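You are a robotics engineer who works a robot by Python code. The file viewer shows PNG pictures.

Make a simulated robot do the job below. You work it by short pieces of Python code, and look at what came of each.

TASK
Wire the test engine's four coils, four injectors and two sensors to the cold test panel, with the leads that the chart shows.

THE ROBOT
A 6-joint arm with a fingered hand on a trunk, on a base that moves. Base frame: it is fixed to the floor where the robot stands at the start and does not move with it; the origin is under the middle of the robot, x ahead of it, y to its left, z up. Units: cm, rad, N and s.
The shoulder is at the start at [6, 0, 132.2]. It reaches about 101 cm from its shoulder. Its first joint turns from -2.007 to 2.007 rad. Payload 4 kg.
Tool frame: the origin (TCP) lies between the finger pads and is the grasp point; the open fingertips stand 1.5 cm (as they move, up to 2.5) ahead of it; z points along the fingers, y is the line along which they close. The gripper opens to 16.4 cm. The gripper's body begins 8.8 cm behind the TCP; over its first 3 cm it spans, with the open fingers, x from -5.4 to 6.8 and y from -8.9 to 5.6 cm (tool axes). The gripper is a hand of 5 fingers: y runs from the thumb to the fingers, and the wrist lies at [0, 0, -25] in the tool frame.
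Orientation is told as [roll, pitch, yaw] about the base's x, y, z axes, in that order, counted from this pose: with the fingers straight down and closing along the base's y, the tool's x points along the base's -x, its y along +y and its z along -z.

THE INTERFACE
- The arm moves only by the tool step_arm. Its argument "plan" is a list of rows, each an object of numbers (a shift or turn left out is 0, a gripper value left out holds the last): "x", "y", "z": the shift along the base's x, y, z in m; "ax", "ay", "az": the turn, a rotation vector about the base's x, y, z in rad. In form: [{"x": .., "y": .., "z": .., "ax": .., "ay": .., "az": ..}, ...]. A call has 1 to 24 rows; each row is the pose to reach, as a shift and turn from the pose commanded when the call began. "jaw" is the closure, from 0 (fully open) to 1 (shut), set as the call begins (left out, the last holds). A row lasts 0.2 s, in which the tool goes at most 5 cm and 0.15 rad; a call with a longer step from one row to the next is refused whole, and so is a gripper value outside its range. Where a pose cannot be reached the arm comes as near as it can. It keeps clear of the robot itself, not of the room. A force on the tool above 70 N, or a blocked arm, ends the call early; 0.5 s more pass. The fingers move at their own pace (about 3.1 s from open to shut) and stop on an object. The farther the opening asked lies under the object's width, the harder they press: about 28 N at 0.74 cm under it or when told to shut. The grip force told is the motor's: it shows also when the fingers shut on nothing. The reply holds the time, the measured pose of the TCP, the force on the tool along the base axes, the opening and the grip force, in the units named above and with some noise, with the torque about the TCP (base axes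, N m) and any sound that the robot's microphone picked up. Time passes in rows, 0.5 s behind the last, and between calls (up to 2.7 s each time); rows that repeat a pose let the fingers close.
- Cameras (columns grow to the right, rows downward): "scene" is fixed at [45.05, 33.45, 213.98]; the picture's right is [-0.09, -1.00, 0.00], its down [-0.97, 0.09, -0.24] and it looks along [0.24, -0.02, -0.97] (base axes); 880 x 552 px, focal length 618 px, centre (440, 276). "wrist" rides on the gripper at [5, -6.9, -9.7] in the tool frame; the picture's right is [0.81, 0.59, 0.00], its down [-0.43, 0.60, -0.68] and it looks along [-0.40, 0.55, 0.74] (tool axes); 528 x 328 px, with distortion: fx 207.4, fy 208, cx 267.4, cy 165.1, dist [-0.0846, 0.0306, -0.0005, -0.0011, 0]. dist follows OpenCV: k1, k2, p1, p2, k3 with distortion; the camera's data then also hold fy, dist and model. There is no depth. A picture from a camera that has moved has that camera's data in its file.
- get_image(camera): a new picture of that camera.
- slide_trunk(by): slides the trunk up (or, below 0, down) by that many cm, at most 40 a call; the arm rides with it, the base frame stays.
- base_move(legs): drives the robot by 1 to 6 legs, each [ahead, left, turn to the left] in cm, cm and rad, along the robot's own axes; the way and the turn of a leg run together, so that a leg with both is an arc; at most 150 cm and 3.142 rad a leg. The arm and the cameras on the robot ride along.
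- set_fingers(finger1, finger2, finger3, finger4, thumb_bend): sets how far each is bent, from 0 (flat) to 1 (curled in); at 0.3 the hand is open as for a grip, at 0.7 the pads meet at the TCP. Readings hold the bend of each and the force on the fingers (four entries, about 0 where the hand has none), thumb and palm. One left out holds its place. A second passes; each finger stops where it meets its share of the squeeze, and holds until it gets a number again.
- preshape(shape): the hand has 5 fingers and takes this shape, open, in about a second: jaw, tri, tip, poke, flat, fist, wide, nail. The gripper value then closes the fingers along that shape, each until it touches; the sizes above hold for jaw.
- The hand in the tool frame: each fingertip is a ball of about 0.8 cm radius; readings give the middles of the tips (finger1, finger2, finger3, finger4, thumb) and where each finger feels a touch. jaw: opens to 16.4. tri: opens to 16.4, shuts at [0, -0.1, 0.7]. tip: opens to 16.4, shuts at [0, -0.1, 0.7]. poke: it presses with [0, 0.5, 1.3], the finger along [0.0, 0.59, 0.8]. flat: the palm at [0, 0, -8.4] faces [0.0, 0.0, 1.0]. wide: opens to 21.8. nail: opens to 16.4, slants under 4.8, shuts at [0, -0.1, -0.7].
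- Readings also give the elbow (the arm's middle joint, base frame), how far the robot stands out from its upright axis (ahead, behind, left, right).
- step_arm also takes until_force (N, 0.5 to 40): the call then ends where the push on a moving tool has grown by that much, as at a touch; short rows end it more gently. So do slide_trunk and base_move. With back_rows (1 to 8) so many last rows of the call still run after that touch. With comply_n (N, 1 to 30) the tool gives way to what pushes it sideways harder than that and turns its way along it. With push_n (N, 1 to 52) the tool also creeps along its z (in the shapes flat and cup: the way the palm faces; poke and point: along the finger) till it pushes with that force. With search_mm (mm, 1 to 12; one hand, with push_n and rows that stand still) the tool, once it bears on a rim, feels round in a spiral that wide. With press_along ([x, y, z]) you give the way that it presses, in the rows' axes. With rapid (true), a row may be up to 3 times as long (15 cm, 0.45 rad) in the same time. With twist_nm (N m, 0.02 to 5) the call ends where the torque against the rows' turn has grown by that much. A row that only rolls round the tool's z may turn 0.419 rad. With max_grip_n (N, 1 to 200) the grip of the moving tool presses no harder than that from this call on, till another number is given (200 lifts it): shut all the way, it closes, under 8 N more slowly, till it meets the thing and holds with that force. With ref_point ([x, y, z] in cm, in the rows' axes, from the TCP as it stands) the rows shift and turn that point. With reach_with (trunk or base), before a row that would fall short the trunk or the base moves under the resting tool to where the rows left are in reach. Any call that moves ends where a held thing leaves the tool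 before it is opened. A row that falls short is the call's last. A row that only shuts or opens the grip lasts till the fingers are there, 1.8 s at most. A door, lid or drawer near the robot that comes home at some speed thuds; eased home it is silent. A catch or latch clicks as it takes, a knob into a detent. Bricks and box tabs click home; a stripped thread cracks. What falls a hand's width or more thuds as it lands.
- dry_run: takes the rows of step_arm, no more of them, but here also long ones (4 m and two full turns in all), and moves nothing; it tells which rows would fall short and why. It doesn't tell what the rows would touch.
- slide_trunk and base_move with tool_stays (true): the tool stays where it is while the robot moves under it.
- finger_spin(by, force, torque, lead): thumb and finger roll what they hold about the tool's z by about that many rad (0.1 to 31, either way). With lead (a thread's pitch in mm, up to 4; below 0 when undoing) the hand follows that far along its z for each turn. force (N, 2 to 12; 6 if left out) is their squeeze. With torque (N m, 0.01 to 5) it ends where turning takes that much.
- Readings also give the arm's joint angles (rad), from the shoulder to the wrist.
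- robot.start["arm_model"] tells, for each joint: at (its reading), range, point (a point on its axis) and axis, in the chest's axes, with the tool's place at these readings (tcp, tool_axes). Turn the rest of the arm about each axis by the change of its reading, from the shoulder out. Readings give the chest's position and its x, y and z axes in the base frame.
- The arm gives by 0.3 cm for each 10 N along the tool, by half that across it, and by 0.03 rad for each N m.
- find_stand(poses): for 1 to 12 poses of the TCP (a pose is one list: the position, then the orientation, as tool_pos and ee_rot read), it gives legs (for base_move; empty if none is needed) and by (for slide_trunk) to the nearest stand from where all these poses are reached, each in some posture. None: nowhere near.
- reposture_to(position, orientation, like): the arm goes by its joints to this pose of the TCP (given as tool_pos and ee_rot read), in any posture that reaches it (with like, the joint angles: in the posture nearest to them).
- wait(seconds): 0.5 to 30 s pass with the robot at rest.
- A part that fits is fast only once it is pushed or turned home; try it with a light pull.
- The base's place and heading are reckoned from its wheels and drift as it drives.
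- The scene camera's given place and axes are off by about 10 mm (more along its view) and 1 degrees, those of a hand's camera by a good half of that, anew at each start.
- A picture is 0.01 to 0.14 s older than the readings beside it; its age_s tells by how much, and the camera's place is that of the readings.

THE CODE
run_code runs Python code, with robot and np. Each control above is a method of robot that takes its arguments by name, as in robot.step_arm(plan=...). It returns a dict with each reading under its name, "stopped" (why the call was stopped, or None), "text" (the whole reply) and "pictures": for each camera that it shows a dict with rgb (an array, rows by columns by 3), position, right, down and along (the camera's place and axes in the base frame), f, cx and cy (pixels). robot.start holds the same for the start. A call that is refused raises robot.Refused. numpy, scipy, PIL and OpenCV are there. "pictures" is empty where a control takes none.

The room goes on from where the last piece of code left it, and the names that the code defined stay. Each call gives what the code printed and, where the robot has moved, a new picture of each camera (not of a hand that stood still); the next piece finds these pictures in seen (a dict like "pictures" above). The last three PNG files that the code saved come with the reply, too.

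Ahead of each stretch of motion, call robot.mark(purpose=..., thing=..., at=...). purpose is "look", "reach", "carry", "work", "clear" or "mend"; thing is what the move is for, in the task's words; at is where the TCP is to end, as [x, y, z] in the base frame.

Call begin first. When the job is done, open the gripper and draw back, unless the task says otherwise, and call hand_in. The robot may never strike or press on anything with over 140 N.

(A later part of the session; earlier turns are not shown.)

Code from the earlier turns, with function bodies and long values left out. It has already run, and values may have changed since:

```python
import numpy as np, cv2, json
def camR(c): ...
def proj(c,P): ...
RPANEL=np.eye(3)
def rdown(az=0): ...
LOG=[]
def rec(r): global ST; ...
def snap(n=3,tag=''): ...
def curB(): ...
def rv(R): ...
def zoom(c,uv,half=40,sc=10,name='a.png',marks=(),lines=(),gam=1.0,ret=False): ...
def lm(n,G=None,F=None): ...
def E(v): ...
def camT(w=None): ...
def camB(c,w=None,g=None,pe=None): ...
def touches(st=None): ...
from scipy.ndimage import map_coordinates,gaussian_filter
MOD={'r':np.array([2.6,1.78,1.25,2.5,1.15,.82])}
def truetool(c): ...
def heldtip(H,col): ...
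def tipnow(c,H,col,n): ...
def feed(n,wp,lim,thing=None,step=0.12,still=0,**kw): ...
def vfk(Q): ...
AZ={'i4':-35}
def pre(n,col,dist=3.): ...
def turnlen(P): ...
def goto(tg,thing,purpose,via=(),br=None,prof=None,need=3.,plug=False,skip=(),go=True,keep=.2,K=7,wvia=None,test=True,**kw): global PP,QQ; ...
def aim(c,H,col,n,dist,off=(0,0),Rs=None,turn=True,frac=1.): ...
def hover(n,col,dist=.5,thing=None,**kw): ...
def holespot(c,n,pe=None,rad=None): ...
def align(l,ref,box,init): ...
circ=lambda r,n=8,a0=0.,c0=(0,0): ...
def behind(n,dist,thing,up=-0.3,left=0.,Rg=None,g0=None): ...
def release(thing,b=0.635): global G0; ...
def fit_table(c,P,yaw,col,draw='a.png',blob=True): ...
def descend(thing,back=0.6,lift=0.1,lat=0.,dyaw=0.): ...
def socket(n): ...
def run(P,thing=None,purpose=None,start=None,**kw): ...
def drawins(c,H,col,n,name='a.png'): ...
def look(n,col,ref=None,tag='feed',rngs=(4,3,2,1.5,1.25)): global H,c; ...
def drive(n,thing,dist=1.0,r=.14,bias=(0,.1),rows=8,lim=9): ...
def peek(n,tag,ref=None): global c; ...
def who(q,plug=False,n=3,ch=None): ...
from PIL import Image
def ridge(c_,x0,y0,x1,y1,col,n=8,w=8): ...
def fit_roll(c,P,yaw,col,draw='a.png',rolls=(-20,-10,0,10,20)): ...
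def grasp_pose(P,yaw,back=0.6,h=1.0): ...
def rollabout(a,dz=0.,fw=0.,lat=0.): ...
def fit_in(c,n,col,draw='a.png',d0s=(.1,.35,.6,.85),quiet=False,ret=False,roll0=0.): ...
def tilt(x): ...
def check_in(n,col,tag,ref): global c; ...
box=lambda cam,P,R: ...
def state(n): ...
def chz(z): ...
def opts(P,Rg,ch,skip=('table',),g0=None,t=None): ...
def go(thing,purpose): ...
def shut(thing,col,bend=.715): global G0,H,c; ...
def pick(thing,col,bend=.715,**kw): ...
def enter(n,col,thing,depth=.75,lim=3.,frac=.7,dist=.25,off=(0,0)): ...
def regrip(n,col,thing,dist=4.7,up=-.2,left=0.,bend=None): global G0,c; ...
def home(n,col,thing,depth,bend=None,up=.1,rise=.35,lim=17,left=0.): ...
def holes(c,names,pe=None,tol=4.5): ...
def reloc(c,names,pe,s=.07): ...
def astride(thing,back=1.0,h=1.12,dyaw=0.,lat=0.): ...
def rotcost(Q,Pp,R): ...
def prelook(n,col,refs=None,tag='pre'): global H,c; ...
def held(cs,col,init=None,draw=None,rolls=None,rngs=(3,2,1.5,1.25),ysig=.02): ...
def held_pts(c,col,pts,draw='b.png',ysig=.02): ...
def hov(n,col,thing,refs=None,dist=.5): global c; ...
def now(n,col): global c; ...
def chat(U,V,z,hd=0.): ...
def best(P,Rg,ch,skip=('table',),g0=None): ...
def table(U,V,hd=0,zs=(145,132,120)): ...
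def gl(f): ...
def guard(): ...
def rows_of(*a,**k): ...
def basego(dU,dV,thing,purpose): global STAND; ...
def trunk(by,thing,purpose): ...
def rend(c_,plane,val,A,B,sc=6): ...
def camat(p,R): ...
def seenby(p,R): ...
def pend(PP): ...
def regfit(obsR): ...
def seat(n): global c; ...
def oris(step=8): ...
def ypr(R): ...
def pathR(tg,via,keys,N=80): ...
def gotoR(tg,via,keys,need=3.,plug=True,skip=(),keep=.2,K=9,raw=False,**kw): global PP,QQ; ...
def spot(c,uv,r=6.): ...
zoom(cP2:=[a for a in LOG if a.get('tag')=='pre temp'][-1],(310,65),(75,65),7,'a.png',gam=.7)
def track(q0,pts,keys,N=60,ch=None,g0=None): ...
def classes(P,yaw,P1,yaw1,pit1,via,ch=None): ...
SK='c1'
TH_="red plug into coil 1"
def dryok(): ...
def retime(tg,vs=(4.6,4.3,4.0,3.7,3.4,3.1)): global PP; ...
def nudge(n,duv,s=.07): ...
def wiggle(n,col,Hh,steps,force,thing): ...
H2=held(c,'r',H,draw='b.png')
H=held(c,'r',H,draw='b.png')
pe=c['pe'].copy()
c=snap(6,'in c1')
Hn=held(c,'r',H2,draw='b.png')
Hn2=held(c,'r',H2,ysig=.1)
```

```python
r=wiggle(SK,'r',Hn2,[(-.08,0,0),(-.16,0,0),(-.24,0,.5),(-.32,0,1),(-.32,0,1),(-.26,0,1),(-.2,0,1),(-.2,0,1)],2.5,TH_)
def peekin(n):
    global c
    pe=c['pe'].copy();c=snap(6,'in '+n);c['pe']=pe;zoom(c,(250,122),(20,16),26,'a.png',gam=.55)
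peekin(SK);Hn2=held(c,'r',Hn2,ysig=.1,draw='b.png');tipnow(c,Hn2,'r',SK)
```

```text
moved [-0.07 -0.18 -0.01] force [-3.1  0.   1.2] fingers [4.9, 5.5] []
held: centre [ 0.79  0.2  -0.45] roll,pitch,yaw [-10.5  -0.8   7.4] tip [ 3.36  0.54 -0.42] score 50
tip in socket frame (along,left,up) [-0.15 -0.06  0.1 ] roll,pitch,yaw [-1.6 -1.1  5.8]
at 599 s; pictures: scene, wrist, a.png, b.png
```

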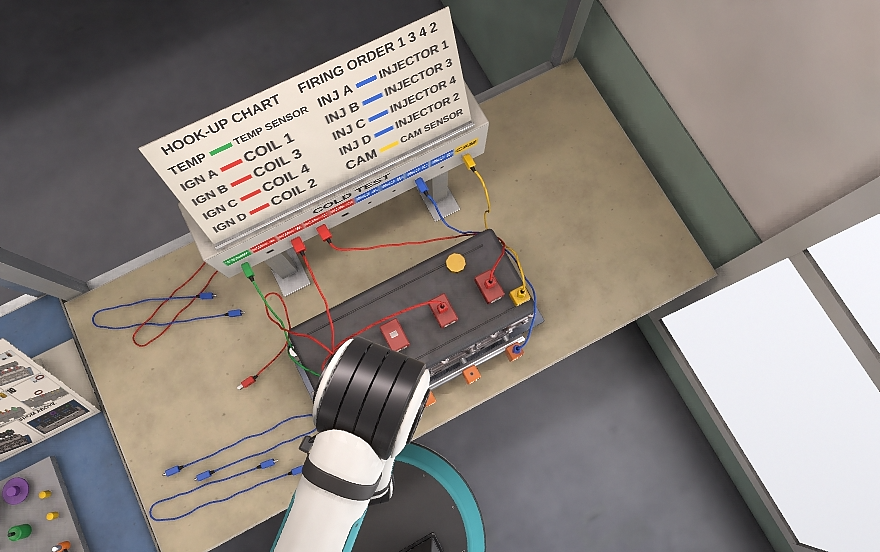

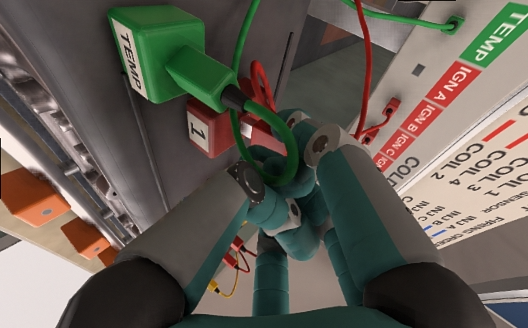

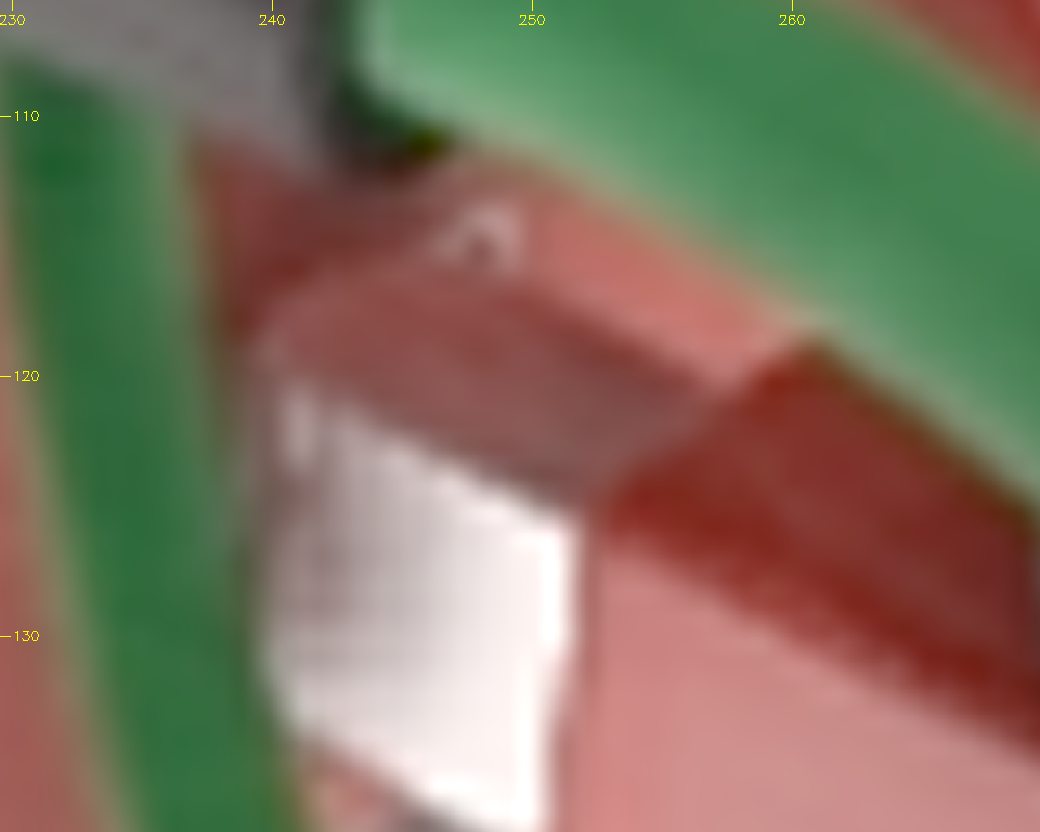

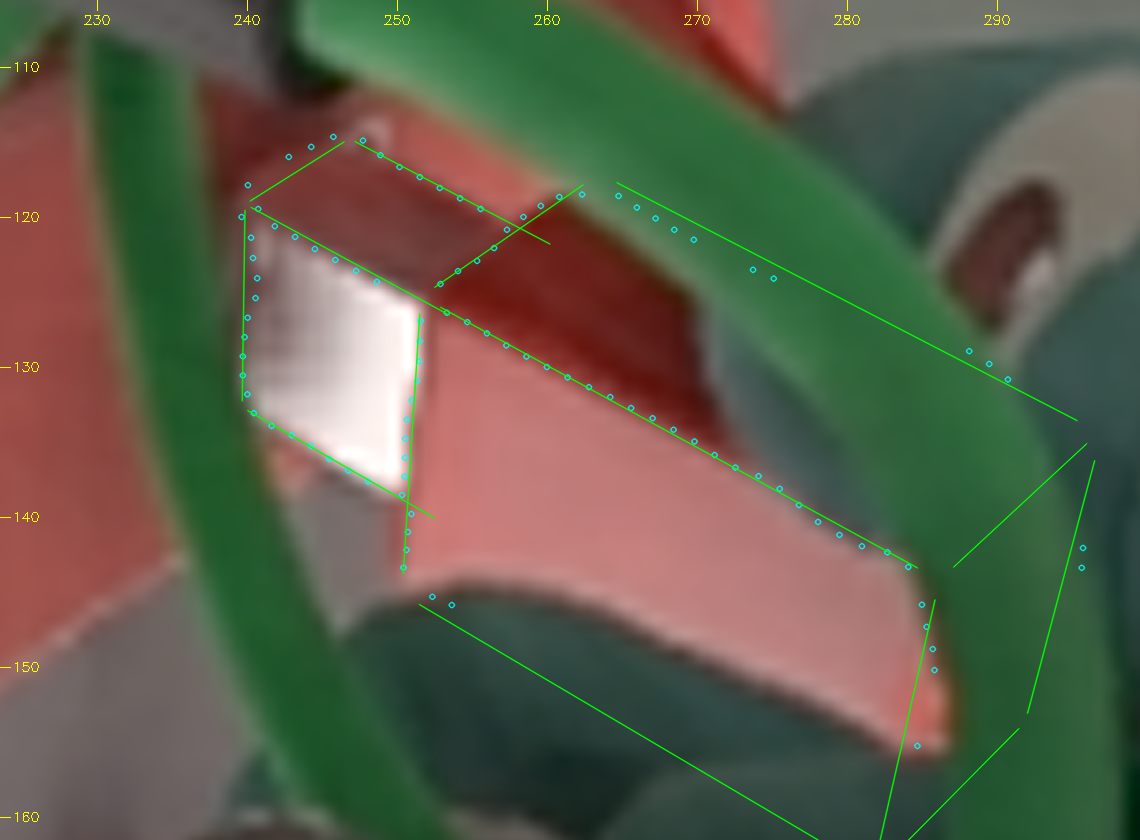

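```python
r=feed(SK,[(-.3,.15,-.1),(-.6,.2,-.1)],5,TH_,step=.3)
pe=c['pe'].copy();c=snap(8,'hover c1');c['pe']=pe;H=held(c,'r',H,draw='b.png',ysig=.1);tipnow(c,H,'r',SK);drawins(c,H,'r',SK);state(SK);print(touches(ST),ST['fingertips'])
```

```text
moved [-0.54  0.09 -0.09] force [ 0.9  0.3 -0.3] fingers 5.0 4.9 []
held: centre [ 0.87  0.2  -0.47] roll,pitch,yaw [-9.8 -3.7  6.5] tip [ 3.45  0.49 -0.3 ] score 55
tip in socket frame (along,left,up) [-0.5  -0.04  0.18] roll,pitch,yaw [-1.  -3.9  4.4]
touch [[-3.9, -1.41, 0.47], [-4.01, 0.48, 0.5]] hand centre [-3.89 -0.69  0.52]
[[0.97, -0.13, 1.08], None, [-0.37, 1.2, 1.19], None, None] [[1.5, -0.58, 1.13], [-0.65, -0.76, -0.94], [-0.78, 1.66, 1.23], [1.78, 0.03, -2.92], [-0.05, 2.98, -4.64]]
at 600 s; pictures: scene, wrist, b.png, a.png
```

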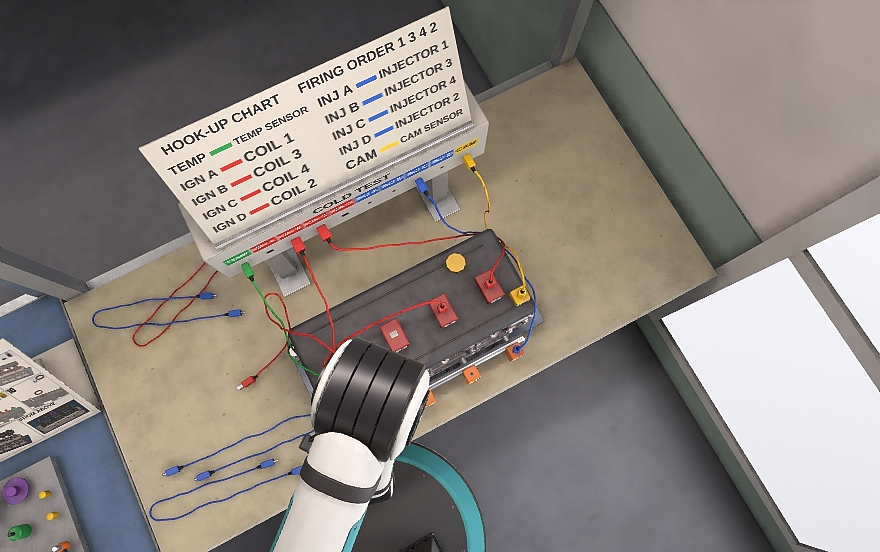

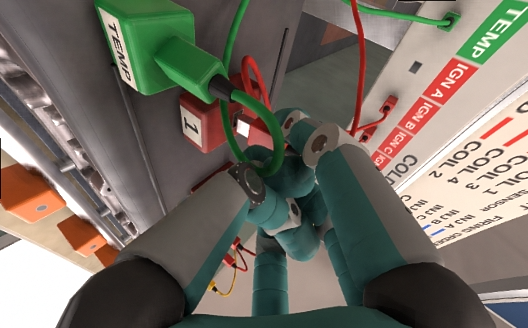

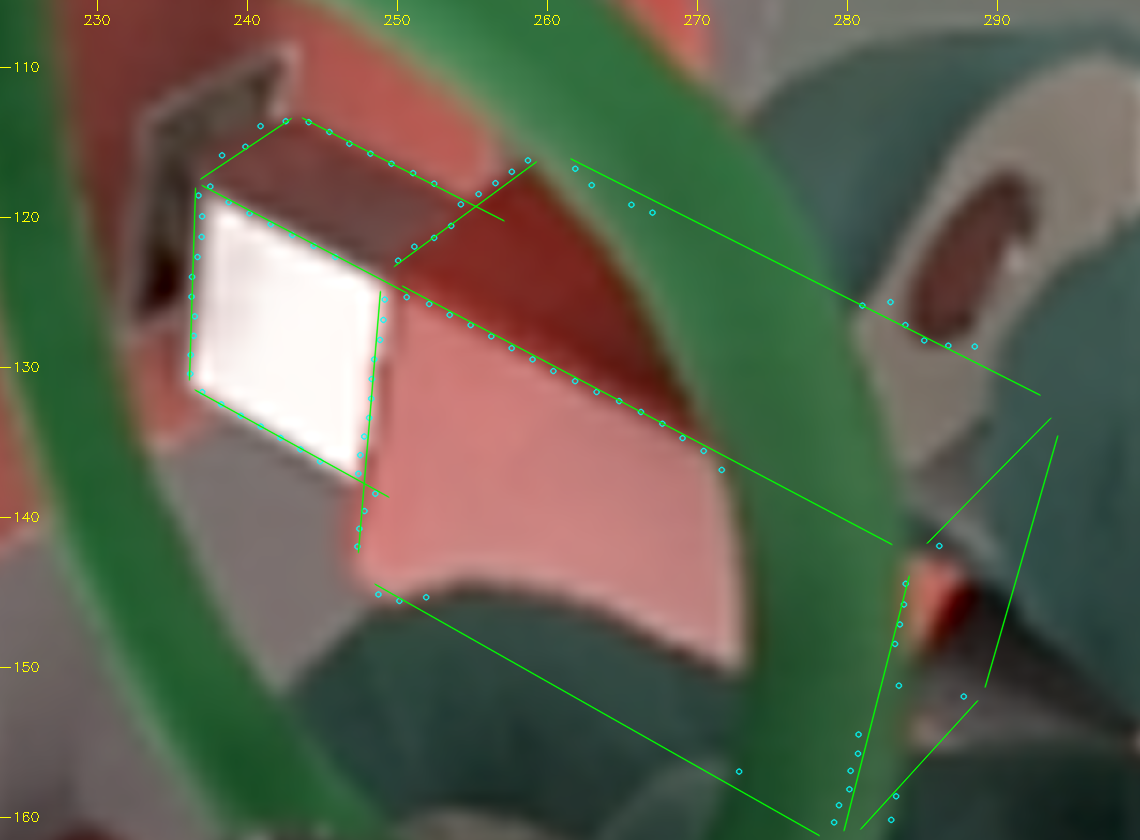

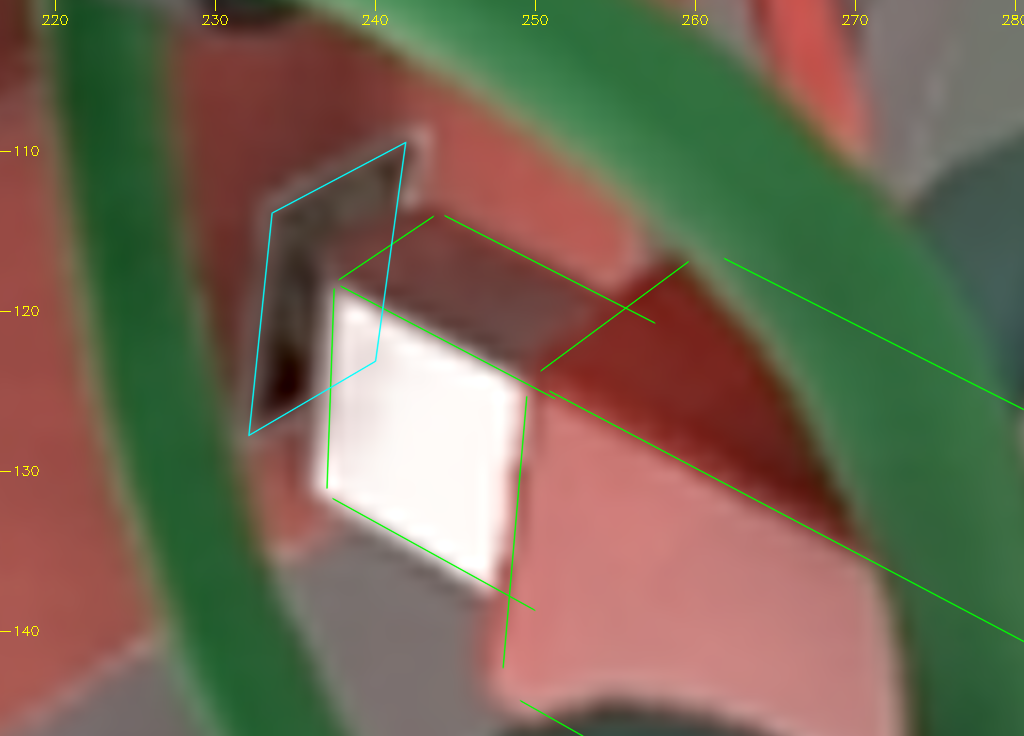

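```python
def rimfit(c,n,sides='nr',hw=None,free=False,rng=2.5,dark=False):
    """pixel shift of the socket's rim; sides: n(ear) r(ight) f(ar) l(eft)"""
    cam=camB(c,pe=c.get('pe'));S_,Rs=socket(n);g=cv2.GaussianBlur(c['rgb'].astype(np.float32)[...,1:].mean(2),(0,0),.4);hw=RIMHW if hw is None else hw
    def pts(a,b):
        t=np.linspace(-.85,.85,15);o={'n':np.c_[0*t,t*a,0*t+b],'f':np.c_[0*t,t*a,0*t-b],'r':np.c_[0*t,0*t-a,t*b],'l':np.c_[0*t,0*t+a,t*b]}
        return np.vstack([o[k] for k in sides])
    def sc(x):
        a,b=(x[2],x[3]) if free else hw;f=lambda e:(lambda uv:map_coordinates(g,[uv[:,1],uv[:,0]],order=3,mode='nearest'))(proj(cam,S_+pts(a+e,b+e)@Rs.T)+x[:2])
        v=f(0)-.5*(f(.12)+f(-.12));return -np.tanh(v/25).mean()
    G_=[(sc(np.r_[i,j,hw]),i,j) for i in np.arange(-rng,rng+.1,.5) for j in np.arange(-rng,rng+.1,.5)];_,i,j=min(G_)
    from scipy.optimize import minimize
    x0=np.r_[i,j,hw] if free else np.r_[i,j];o=minimize(sc,x0,method='Nelder-Mead',options=dict(xatol=.01,fatol=1e-4,initial_simplex=np.vstack([x0,x0+np.diag([.3,.3,.03,.03][:len(x0)])])));return o.x,-o.fun
RIMHW=np.array([.68,.48]);AZ['c3']=0;AZ['c4']=0
for i,n in((114,'c3'),(18,'c4')): print(rimfit(LOG[i],n,'nrfl',free=True),rimfit(LOG[i],n,'nr'))
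print(rimfit(c,SK,'nr'))
```

```text
(array([0.34, 0.11, 0.69, 0.5 ]), np.float64(0.8933172225952148)) (array([0.19, 0.02]), np.float64(0.8870610594749451))
(array([ 0.91, -0.07,  0.69,  0.5 ]), np.float64(0.9210623502731323)) (array([ 0.71, -0.15]), np.float64(0.9294961094856262))
(array([ 0.11, -0.2 ]), np.float64(0.5028333067893982))
at 600 s; pictures: none, as the robot has not moved
```

```python
RIMHW=np.array([.69,.50]);cp=camT()['position']
def setdist(Hh,col,D):
    t=Hh[0]+Hh[1][:,0]*MOD[col][3];k=D/np.linalg.norm(t-cp);return (cp+(t-cp)*k-Hh[1][:,0]*MOD[col][3],Hh[1])
def tipdist(Hh,col): return np.linalg.norm(Hh[0]+Hh[1][:,0]*MOD[col][3]-cp)
def distfor(c,Hh,col,n,along):
    p,R=truetool(c);S_,Rs=socket(n);t=Hh[0]+Hh[1][:,0]*MOD[col][3];v=(t-cp)/np.linalg.norm(t-cp)
    return (along-(p+R@cp-S_)@Rs[:,0])/((R@v)@Rs[:,0])
def rimloc(n,sides='nr'):
    x,s=rimfit(c,n,sides);print('rim shift',x.round(2),'q %.2f'%s);nudge(n,x,s=.15)
rimloc(SK);DT=distfor(c,H,'r',SK,-.35);print(tipdist(H,'r'),DT);H=setdist(H,'r',DT);tipnow(c,H,'r',SK)
tg=aim(c,H,'r',SK,.27);p0,R0=curB();t=heldtip(H,'r')[0];a=rv(tg[1]@R0.T);tip0=p0+R0@t;tip1=tg[0]+tg[1]@t
P=[]
for u in(.25,.55,.85,1,1):
    R=E(a*u)@R0;P.append((tip0+(tip1-tip0)*u-socket(SK)[1][:,0]*.15*np.sin(np.pi*u)-R@t,R))
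r=run(P,TH_,"work")
def fine(n,col,draw=True):
    global c,H
    pe=c['pe'].copy();c=snap(8,'fine '+n);c['pe']=pe;rimloc(n);H=setdist(held(c,col,H,ysig=.1,draw='b.png' if draw else None),col,DT);e=tipnow(c,H,col,n)[0];drawins(c,H,col,n);return e
e=fine(SK,'r')
```

```text
rim shift [ 0.29 -0.17] q 0.51
15.52707912156451 15.820101922656118
tip in socket frame (along,left,up) [-0.35  0.16  0.02] roll,pitch,yaw [-1.  -3.9  4.4]
rim shift [ 0.08 -0.75] q 0.64
held: centre [ 0.86  0.2  -0.37] roll,pitch,yaw [-10.4  -3.1   7.1] tip [ 3.44  0.52 -0.23] score 61
tip in socket frame (along,left,up) [-0.25  0.02  0.03] roll,pitch,yaw [-0.6  0.4  0.7]
at 601 s; pictures: scene, wrist, b.png, a.png
```

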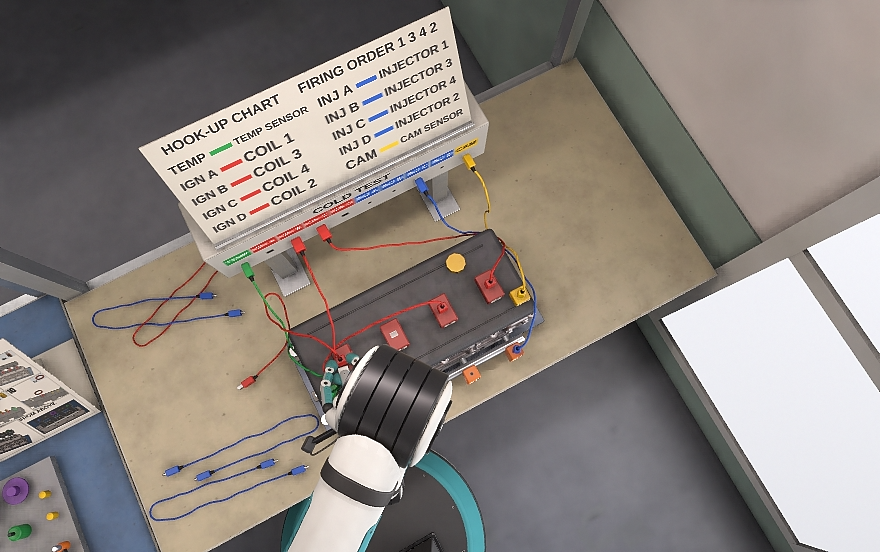

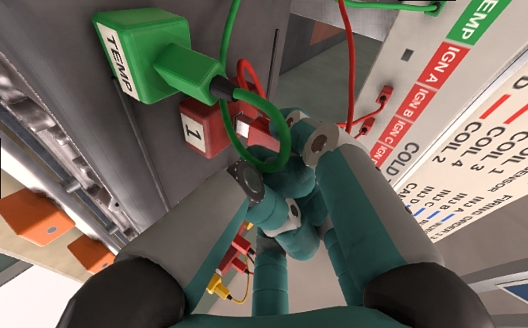

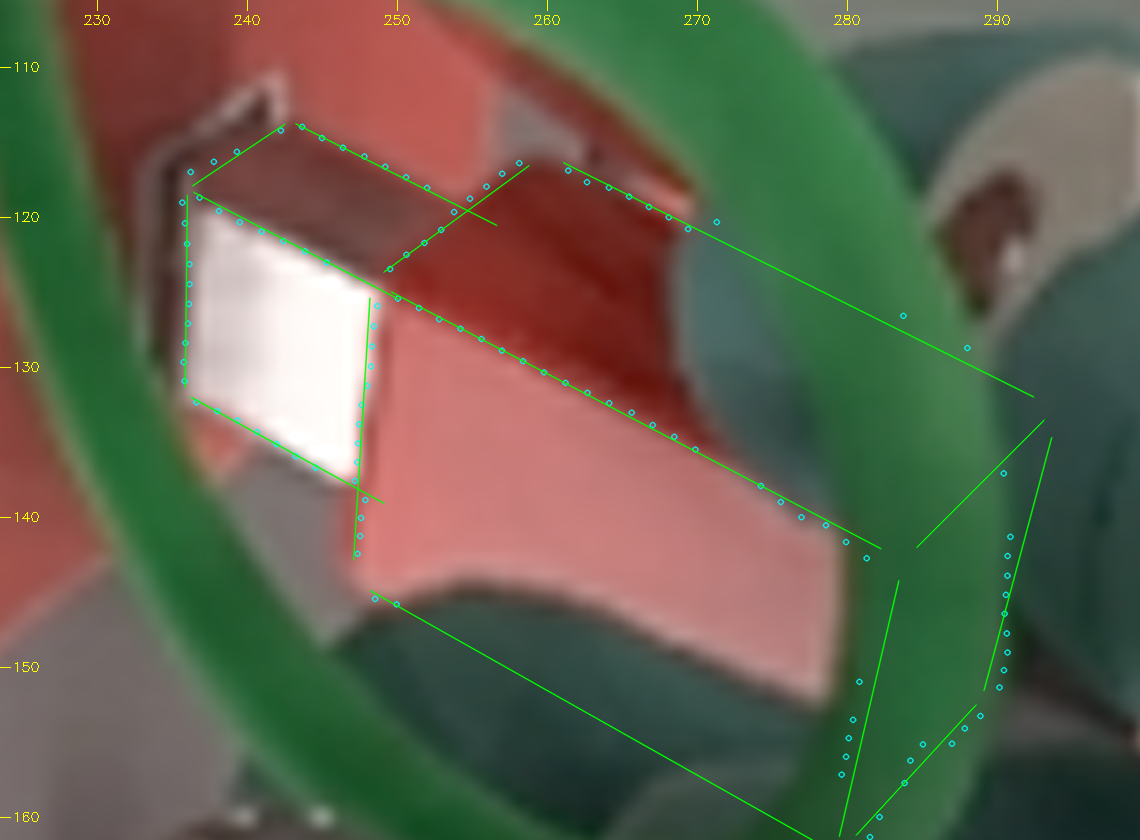

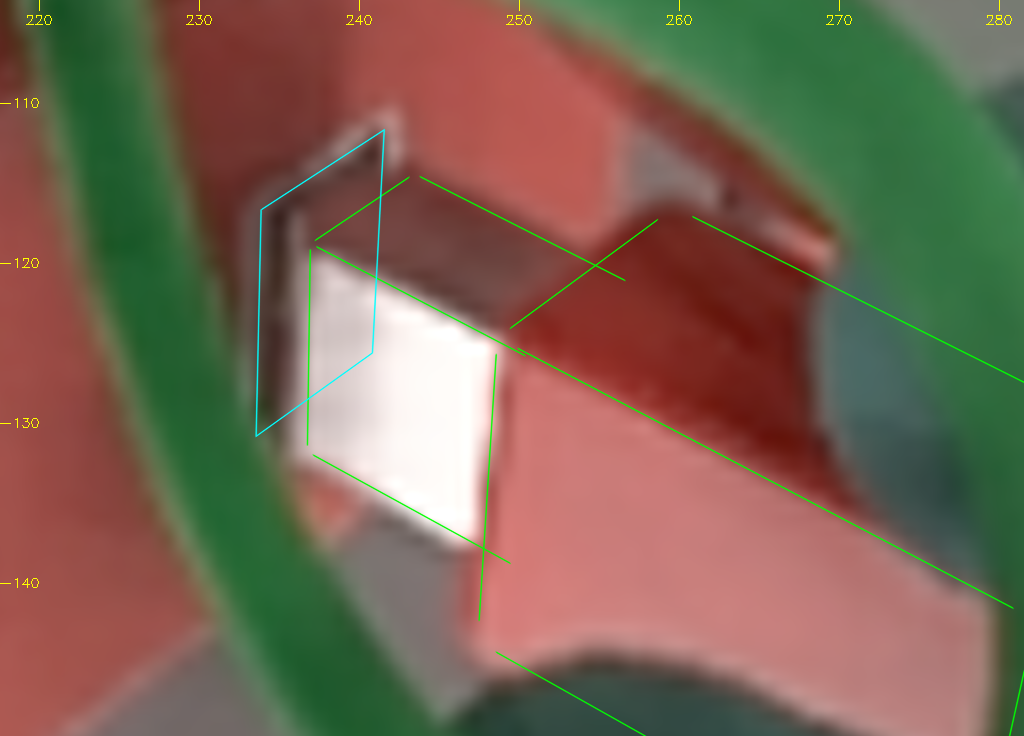

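```python
r=feed(SK,[(.15,-.02,-.02),(1.0,-.02,.0)],3.5,TH_,step=.08);peekin(SK);zoom(c,(262,134),(38,28),15,'b.png',gam=.7)
```

```text
moved [0.47 0.04 0.17] force [-0.5  0.6 -0.4] fingers 5.4 5.2 ['stopped in row 9: the force on the tool changed by as much as was asked; the commanded pos']
at 604 s; pictures: scene, wrist, a.png, b.png
```

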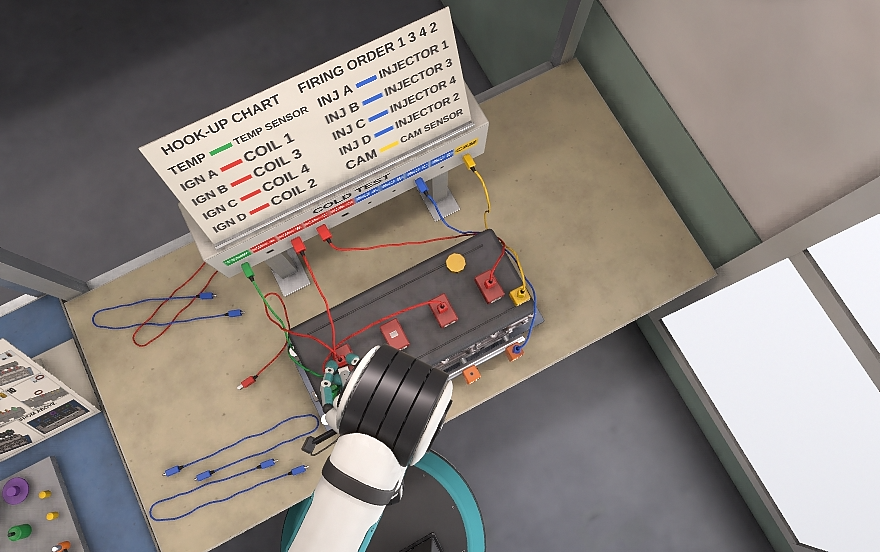

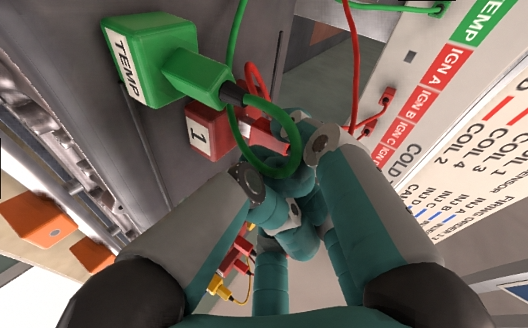

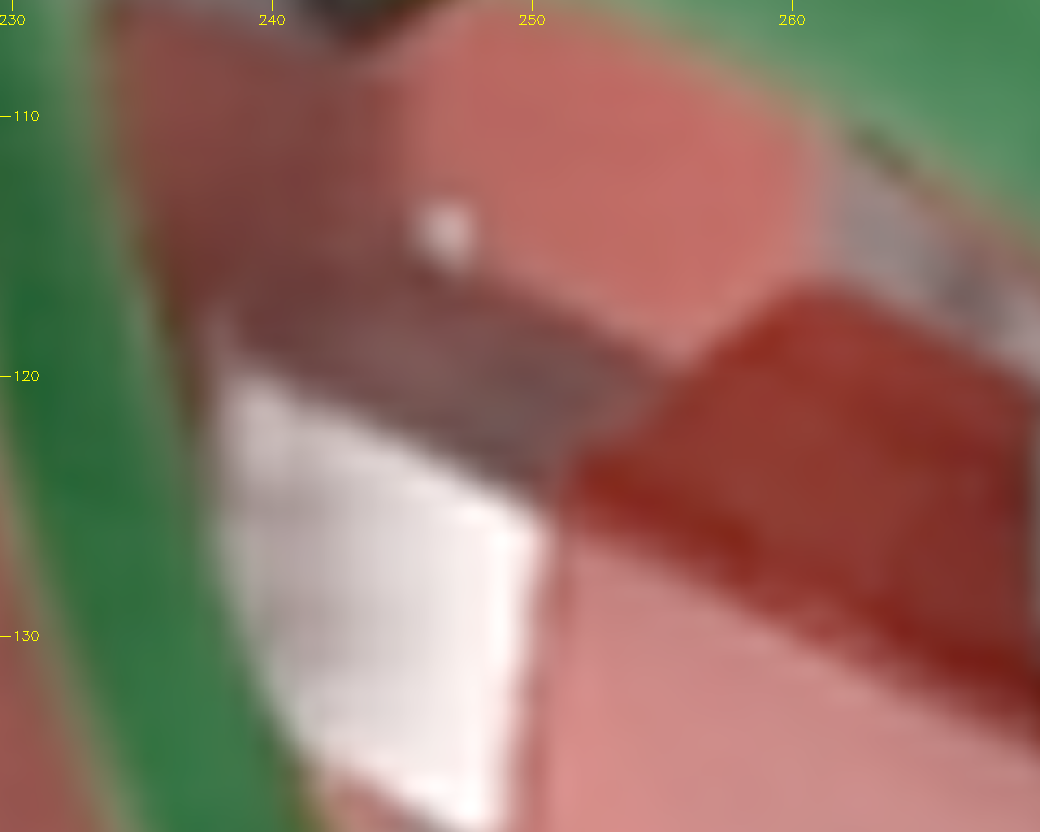

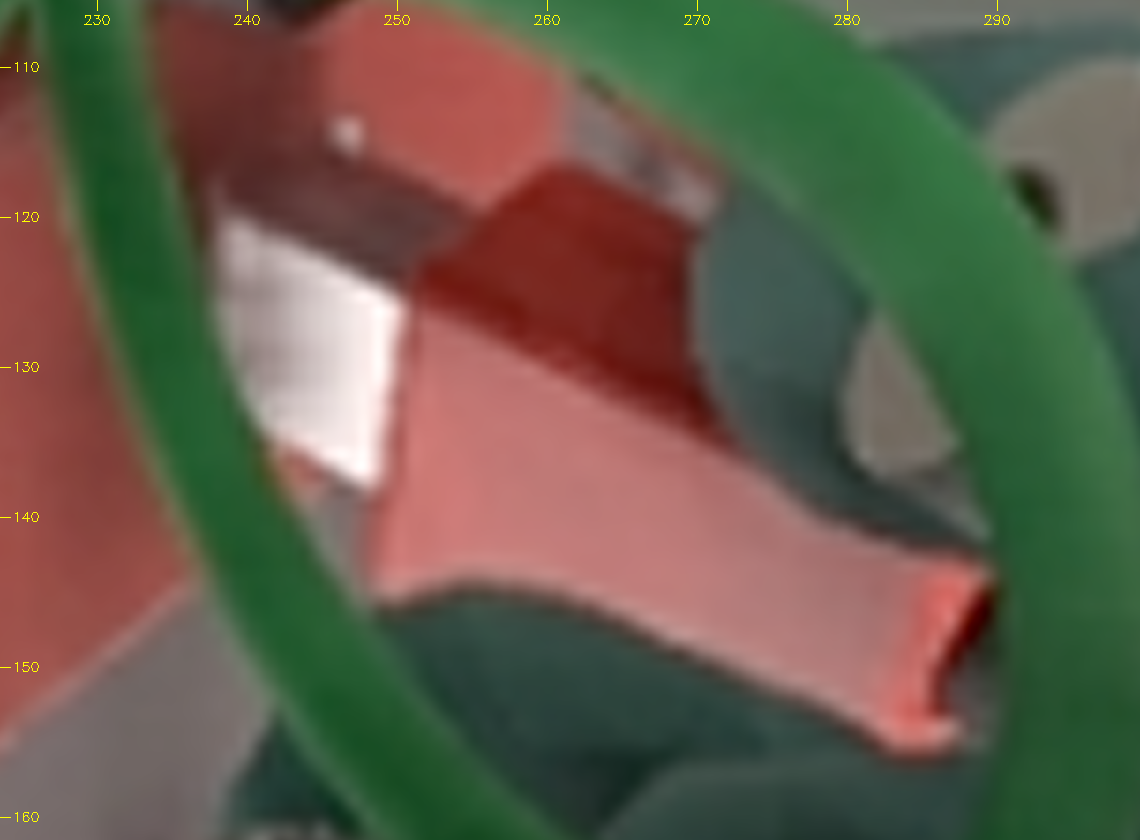

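```python
def tshift(a,b,box,guess=(0,0),r=7):
    x0,y0,x1,y1=box;S_=6;f=lambda im,X0,Y0,X1,Y1:cv2.warpAffine(im.astype(np.float32),np.array([[S_,0,-X0*S_],[0,S_,-Y0*S_]],float),((X1-X0)*S_,(Y1-Y0)*S_),flags=cv2.INTER_CUBIC)
    T_=f(a['rgb'],*box);I_=f(b['rgb'],x0-r+guess[0],y0-r+guess[1],x1+r+guess[0],y1+r+guess[1]);m=cv2.matchTemplate(I_,T_,cv2.TM_CCOEFF_NORMED);j=np.unravel_index(m.argmax(),m.shape)
    return np.array([j[1]/S_-r+guess[0],j[0]/S_-r+guess[1]]).round(2),round(float(m.max()),2)
cf=[a for a in LOG if a['tag']=='fine c1'][-1]
print('label',tshift(cf,c,(184,118,206,150)),'coil corner',tshift(cf,c,(204,135,222,160)),'far edge',tshift(cf,c,(250,104,262,116),r=6),'plug',tshift(cf,c,(244,120,258,144)))
cam0,cam1=camB(cf,pe=cf['pe']),camB(c,pe=cf['pe']);X=lm('c1')
for nm,Y in(('label',X+[-3.1,0,-1.3]),('corner',X+[-3.1,-1.8,0]),('socket',X)): print(nm,proj(cam0,Y).round(1),(proj(cam1,Y)-proj(cam0,Y)).round(2))
print(rimfit(c,SK,'n'),rimfit(c,SK,'nr'))
Hc=held(c,'r',H,ysig=.1,draw='b.png');t_=Hc[0]+Hc[1][:,0]*2.6;print(proj(camT(),t_).round(2),proj(camT(),H[0]+H[1][:,0]*2.6).round(2),proj(cam0,X).round(2))
```

```text
label (array([5.  , 3.17]), 0.98) coil corner (array([5.  , 3.33]), 0.98) far edge (array([4.  , 1.33]), 0.88) plug (array([1.67, 0.5 ]), 0.99)
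label [193.5 133.4] [6.12 2.14]
corner [209.4 160.7] [5.87 2.16]
socket [237.5 121.3] [5.78 1.89]
(array([ 0.51, -1.67]), np.float64(0.35937073826789856)) (array([0.46, 0.25]), np.float64(0.2124941647052765))
held: centre [ 0.82  0.2  -0.36] roll,pitch,yaw [-9.6 -1.5  7.7] tip [ 3.4   0.55 -0.29] score 54
[241.88 123.68] [239.85 123.07] [237.46 121.29]
at 604 s; pictures: b.png
```

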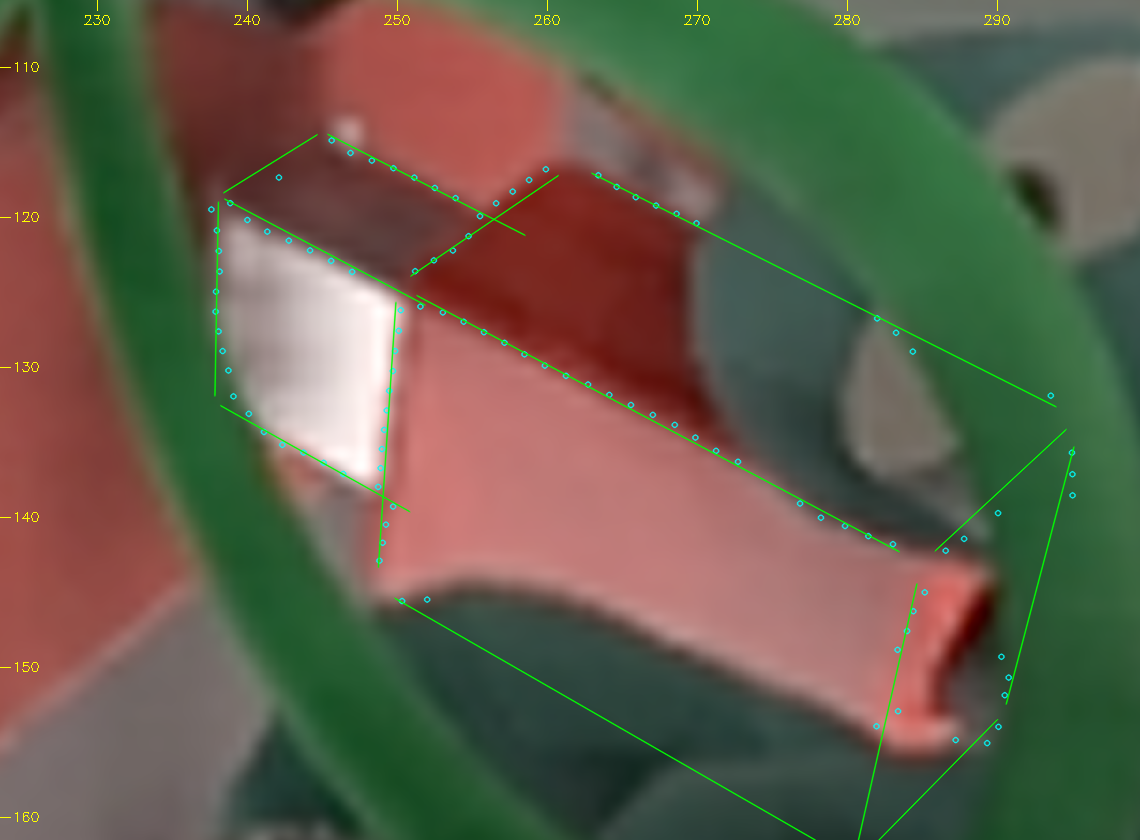

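```python
st=[(0,.05,0),(0,.12,1.5),(.1,.2,3),(.14,.2,3),(.1,.3,1),(0,.34,-1),(-.1,.3,-3),(-.12,.2,-3),(-.08,.1,-1),(0,.08,1),(.08,.15,2),(.04,.22,0),(0,.22,0),(0,.22,0)]
r=wiggle(SK,'r',Hc,st,5.,TH_);peekin(SK);Hc=held(c,'r',Hc,ysig=.1,draw='b.png');tipnow(c,Hc,'r',SK);print(tshift(cf,c,(184,118,206,150),(7,4)),tshift(cf,c,(244,120,258,144),(3,1)))
```

```text
moved [ 0.3  -0.07  0.26] force [-4.3  0.  -0.1] fingers [6.3, 5.6] []
held: centre [ 0.82  0.2  -0.61] roll,pitch,yaw [-9.3 -9.4  2.3] tip [ 3.38  0.3  -0.18] score 47
tip in socket frame (along,left,up) [ 0.05 -0.38  0.61] roll,pitch,yaw [ 0.3 -5.  -5.4]
(array([10.  ,  3.33]), 0.98) (array([5.17, 0.5 ]), 0.96)
at 607 s; pictures: scene, wrist, a.png, b.png
```

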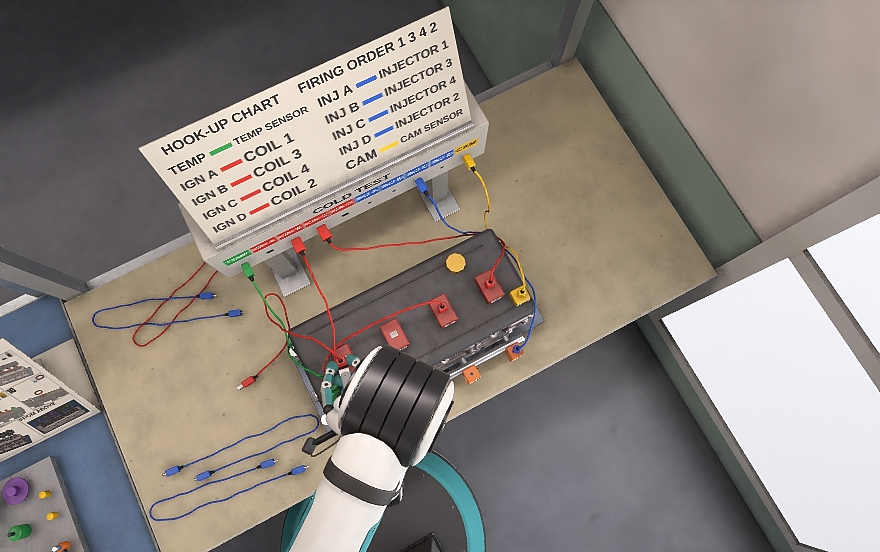

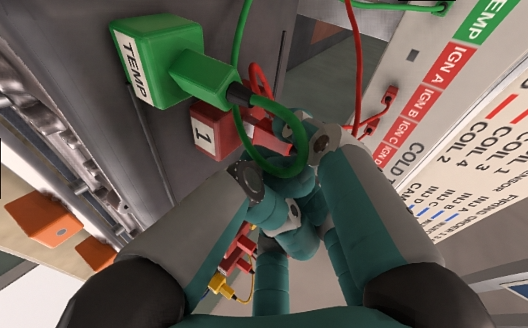

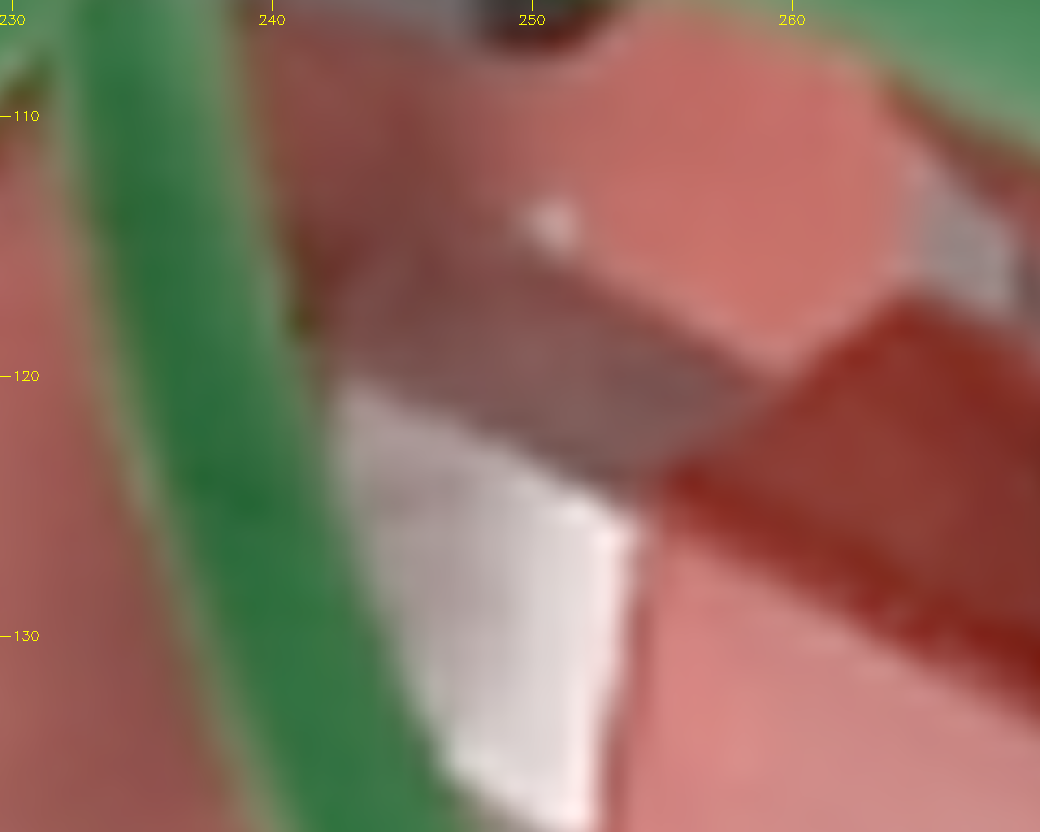

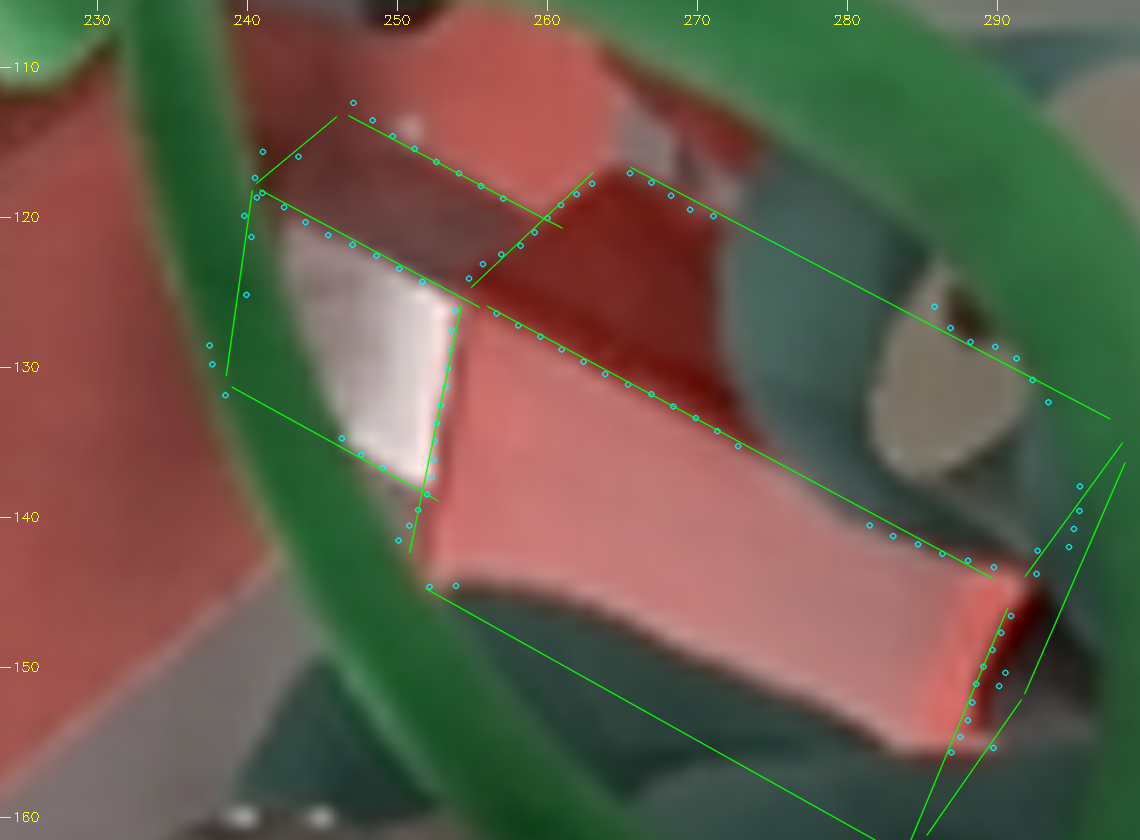

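```python
print([(i,LOG[i]['tag']) for i in list(range(106,130))+list(range(32,37))])
idx=[111,112,113,121,122,123,124,125,126,127,128,129]
ims_=[]
for i in idx:
    im_=zoom(LOG[i],(262,115),(42,34),4,None,gam=.65,ret=True);cv2.putText(im_,'%d %s'%(i,LOG[i]['tag'][:22]),(5,262),0,.55,(255,255,255),2);ims_.append(im_)
Image.fromarray(np.vstack([np.hstack(ims_[k:k+4]) for k in(0,4,8)])).save('a.png')
cT=[a for a in LOG if a['tag']=='pre pTEMP'][-1]
Image.fromarray(np.hstack([zoom(cT,(215,33),(16,20),12,None,gam=.45,ret=True),zoom(LOG[114],proj(camB(LOG[114],pe=LOG[114]['pe']),lm('c3')),(16,20),12,None,gam=.5,ret=True),zoom(cP2,(273,67),(16,20),12,None,gam=.5,ret=True)])).save('b.png')
```

```text
[(106, 'centre pINJC'), (107, 'centre2 pINJC'), (108, 'push8 pINJC'), (109, 'push15 pINJC'), (110, 'push15b pINJC'), (111, 'done INJC'), (112, 'look R2B'), (113, "held second red lead's first plug"), (114, 'pre c3'), (115, 'hover c3'), (116, 'enter c3'), (117, 'press c3'), (118, 'feed c3'), (119, 'behind c3'), (120, 'home c3'), (121, 'look R2A'), (122, "held second red lead's other plug"), (123, 'set R2A'), (124, 'tip R2A'), (125, 'tipped'), (126, 'look R2A 2'), (127, 'astride R2A'), (128, "held second red lead's other plug"), (129, 'pre IGNB'), (32, 'look R1b'), (33, 'look R1b'), (34, 'down R1b'), (35, 'held R1b'), (36, 'pre IGNC')]
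at 607 s; pictures: a.png, b.png
```

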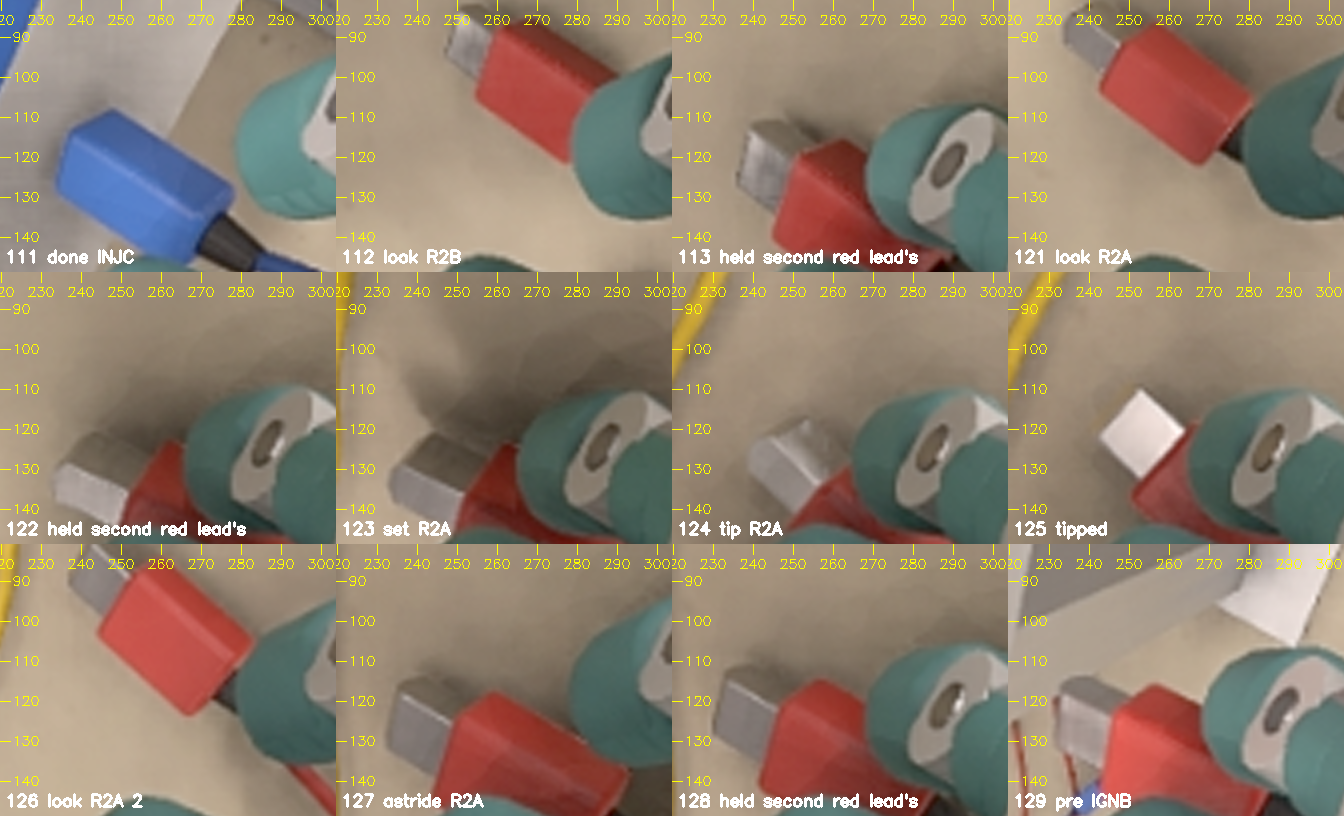

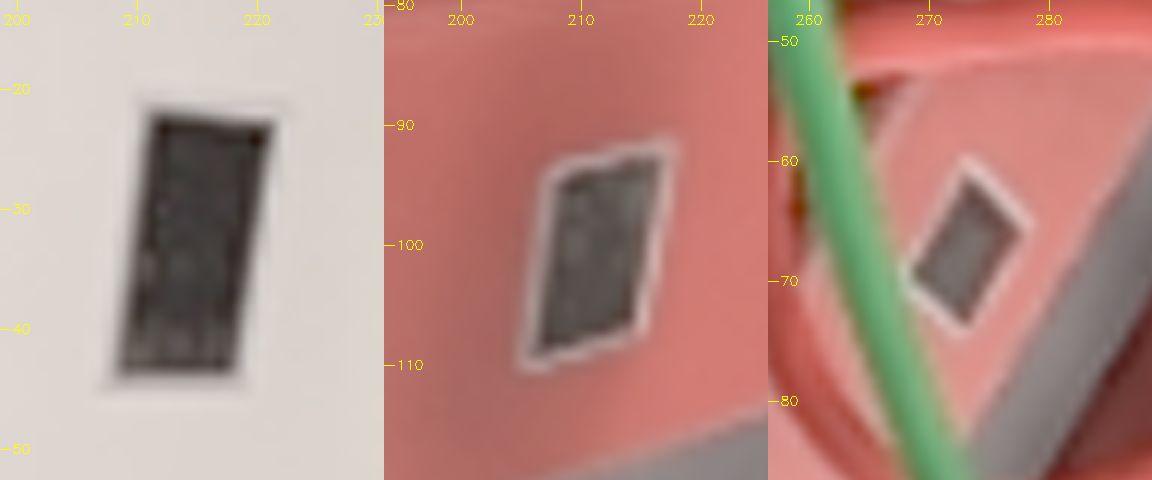

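```python
st=[(-.12,.12,0),(-.27,.27,0),(-.33,.33,0)]+[(.45*np.cos(a),.45*np.sin(a),0) for a in 3*np.pi/4+np.arange(1,10)*2*np.pi/9]+[(-.15,.2,0),(0,.05,0),(0,.05,0)]
r=wiggle(SK,'r',Hc,st,3.5,TH_);peekin(SK);zoom(c,(262,134),(38,28),15,'b.png',gam=.7);print(tshift(cf,c,(184,118,206,150),(10,5),9),tshift(cf,c,(244,120,258,144),(4,1)));state(SK)
```

```text
moved [0.   0.   0.02] force [-4.2  0.2 -0.9] fingers [6.0, 5.2] []
(array([10.17,  3.17]), 0.97) (array([ 5.5 , -0.17]), 0.87)
touch [[-3.38, -1.37, 0.79], [-3.21, 0.65, 1.13]] hand centre [-3.11 -0.62  1.16]
at 610 s; pictures: scene, wrist, a.png, b.png
```

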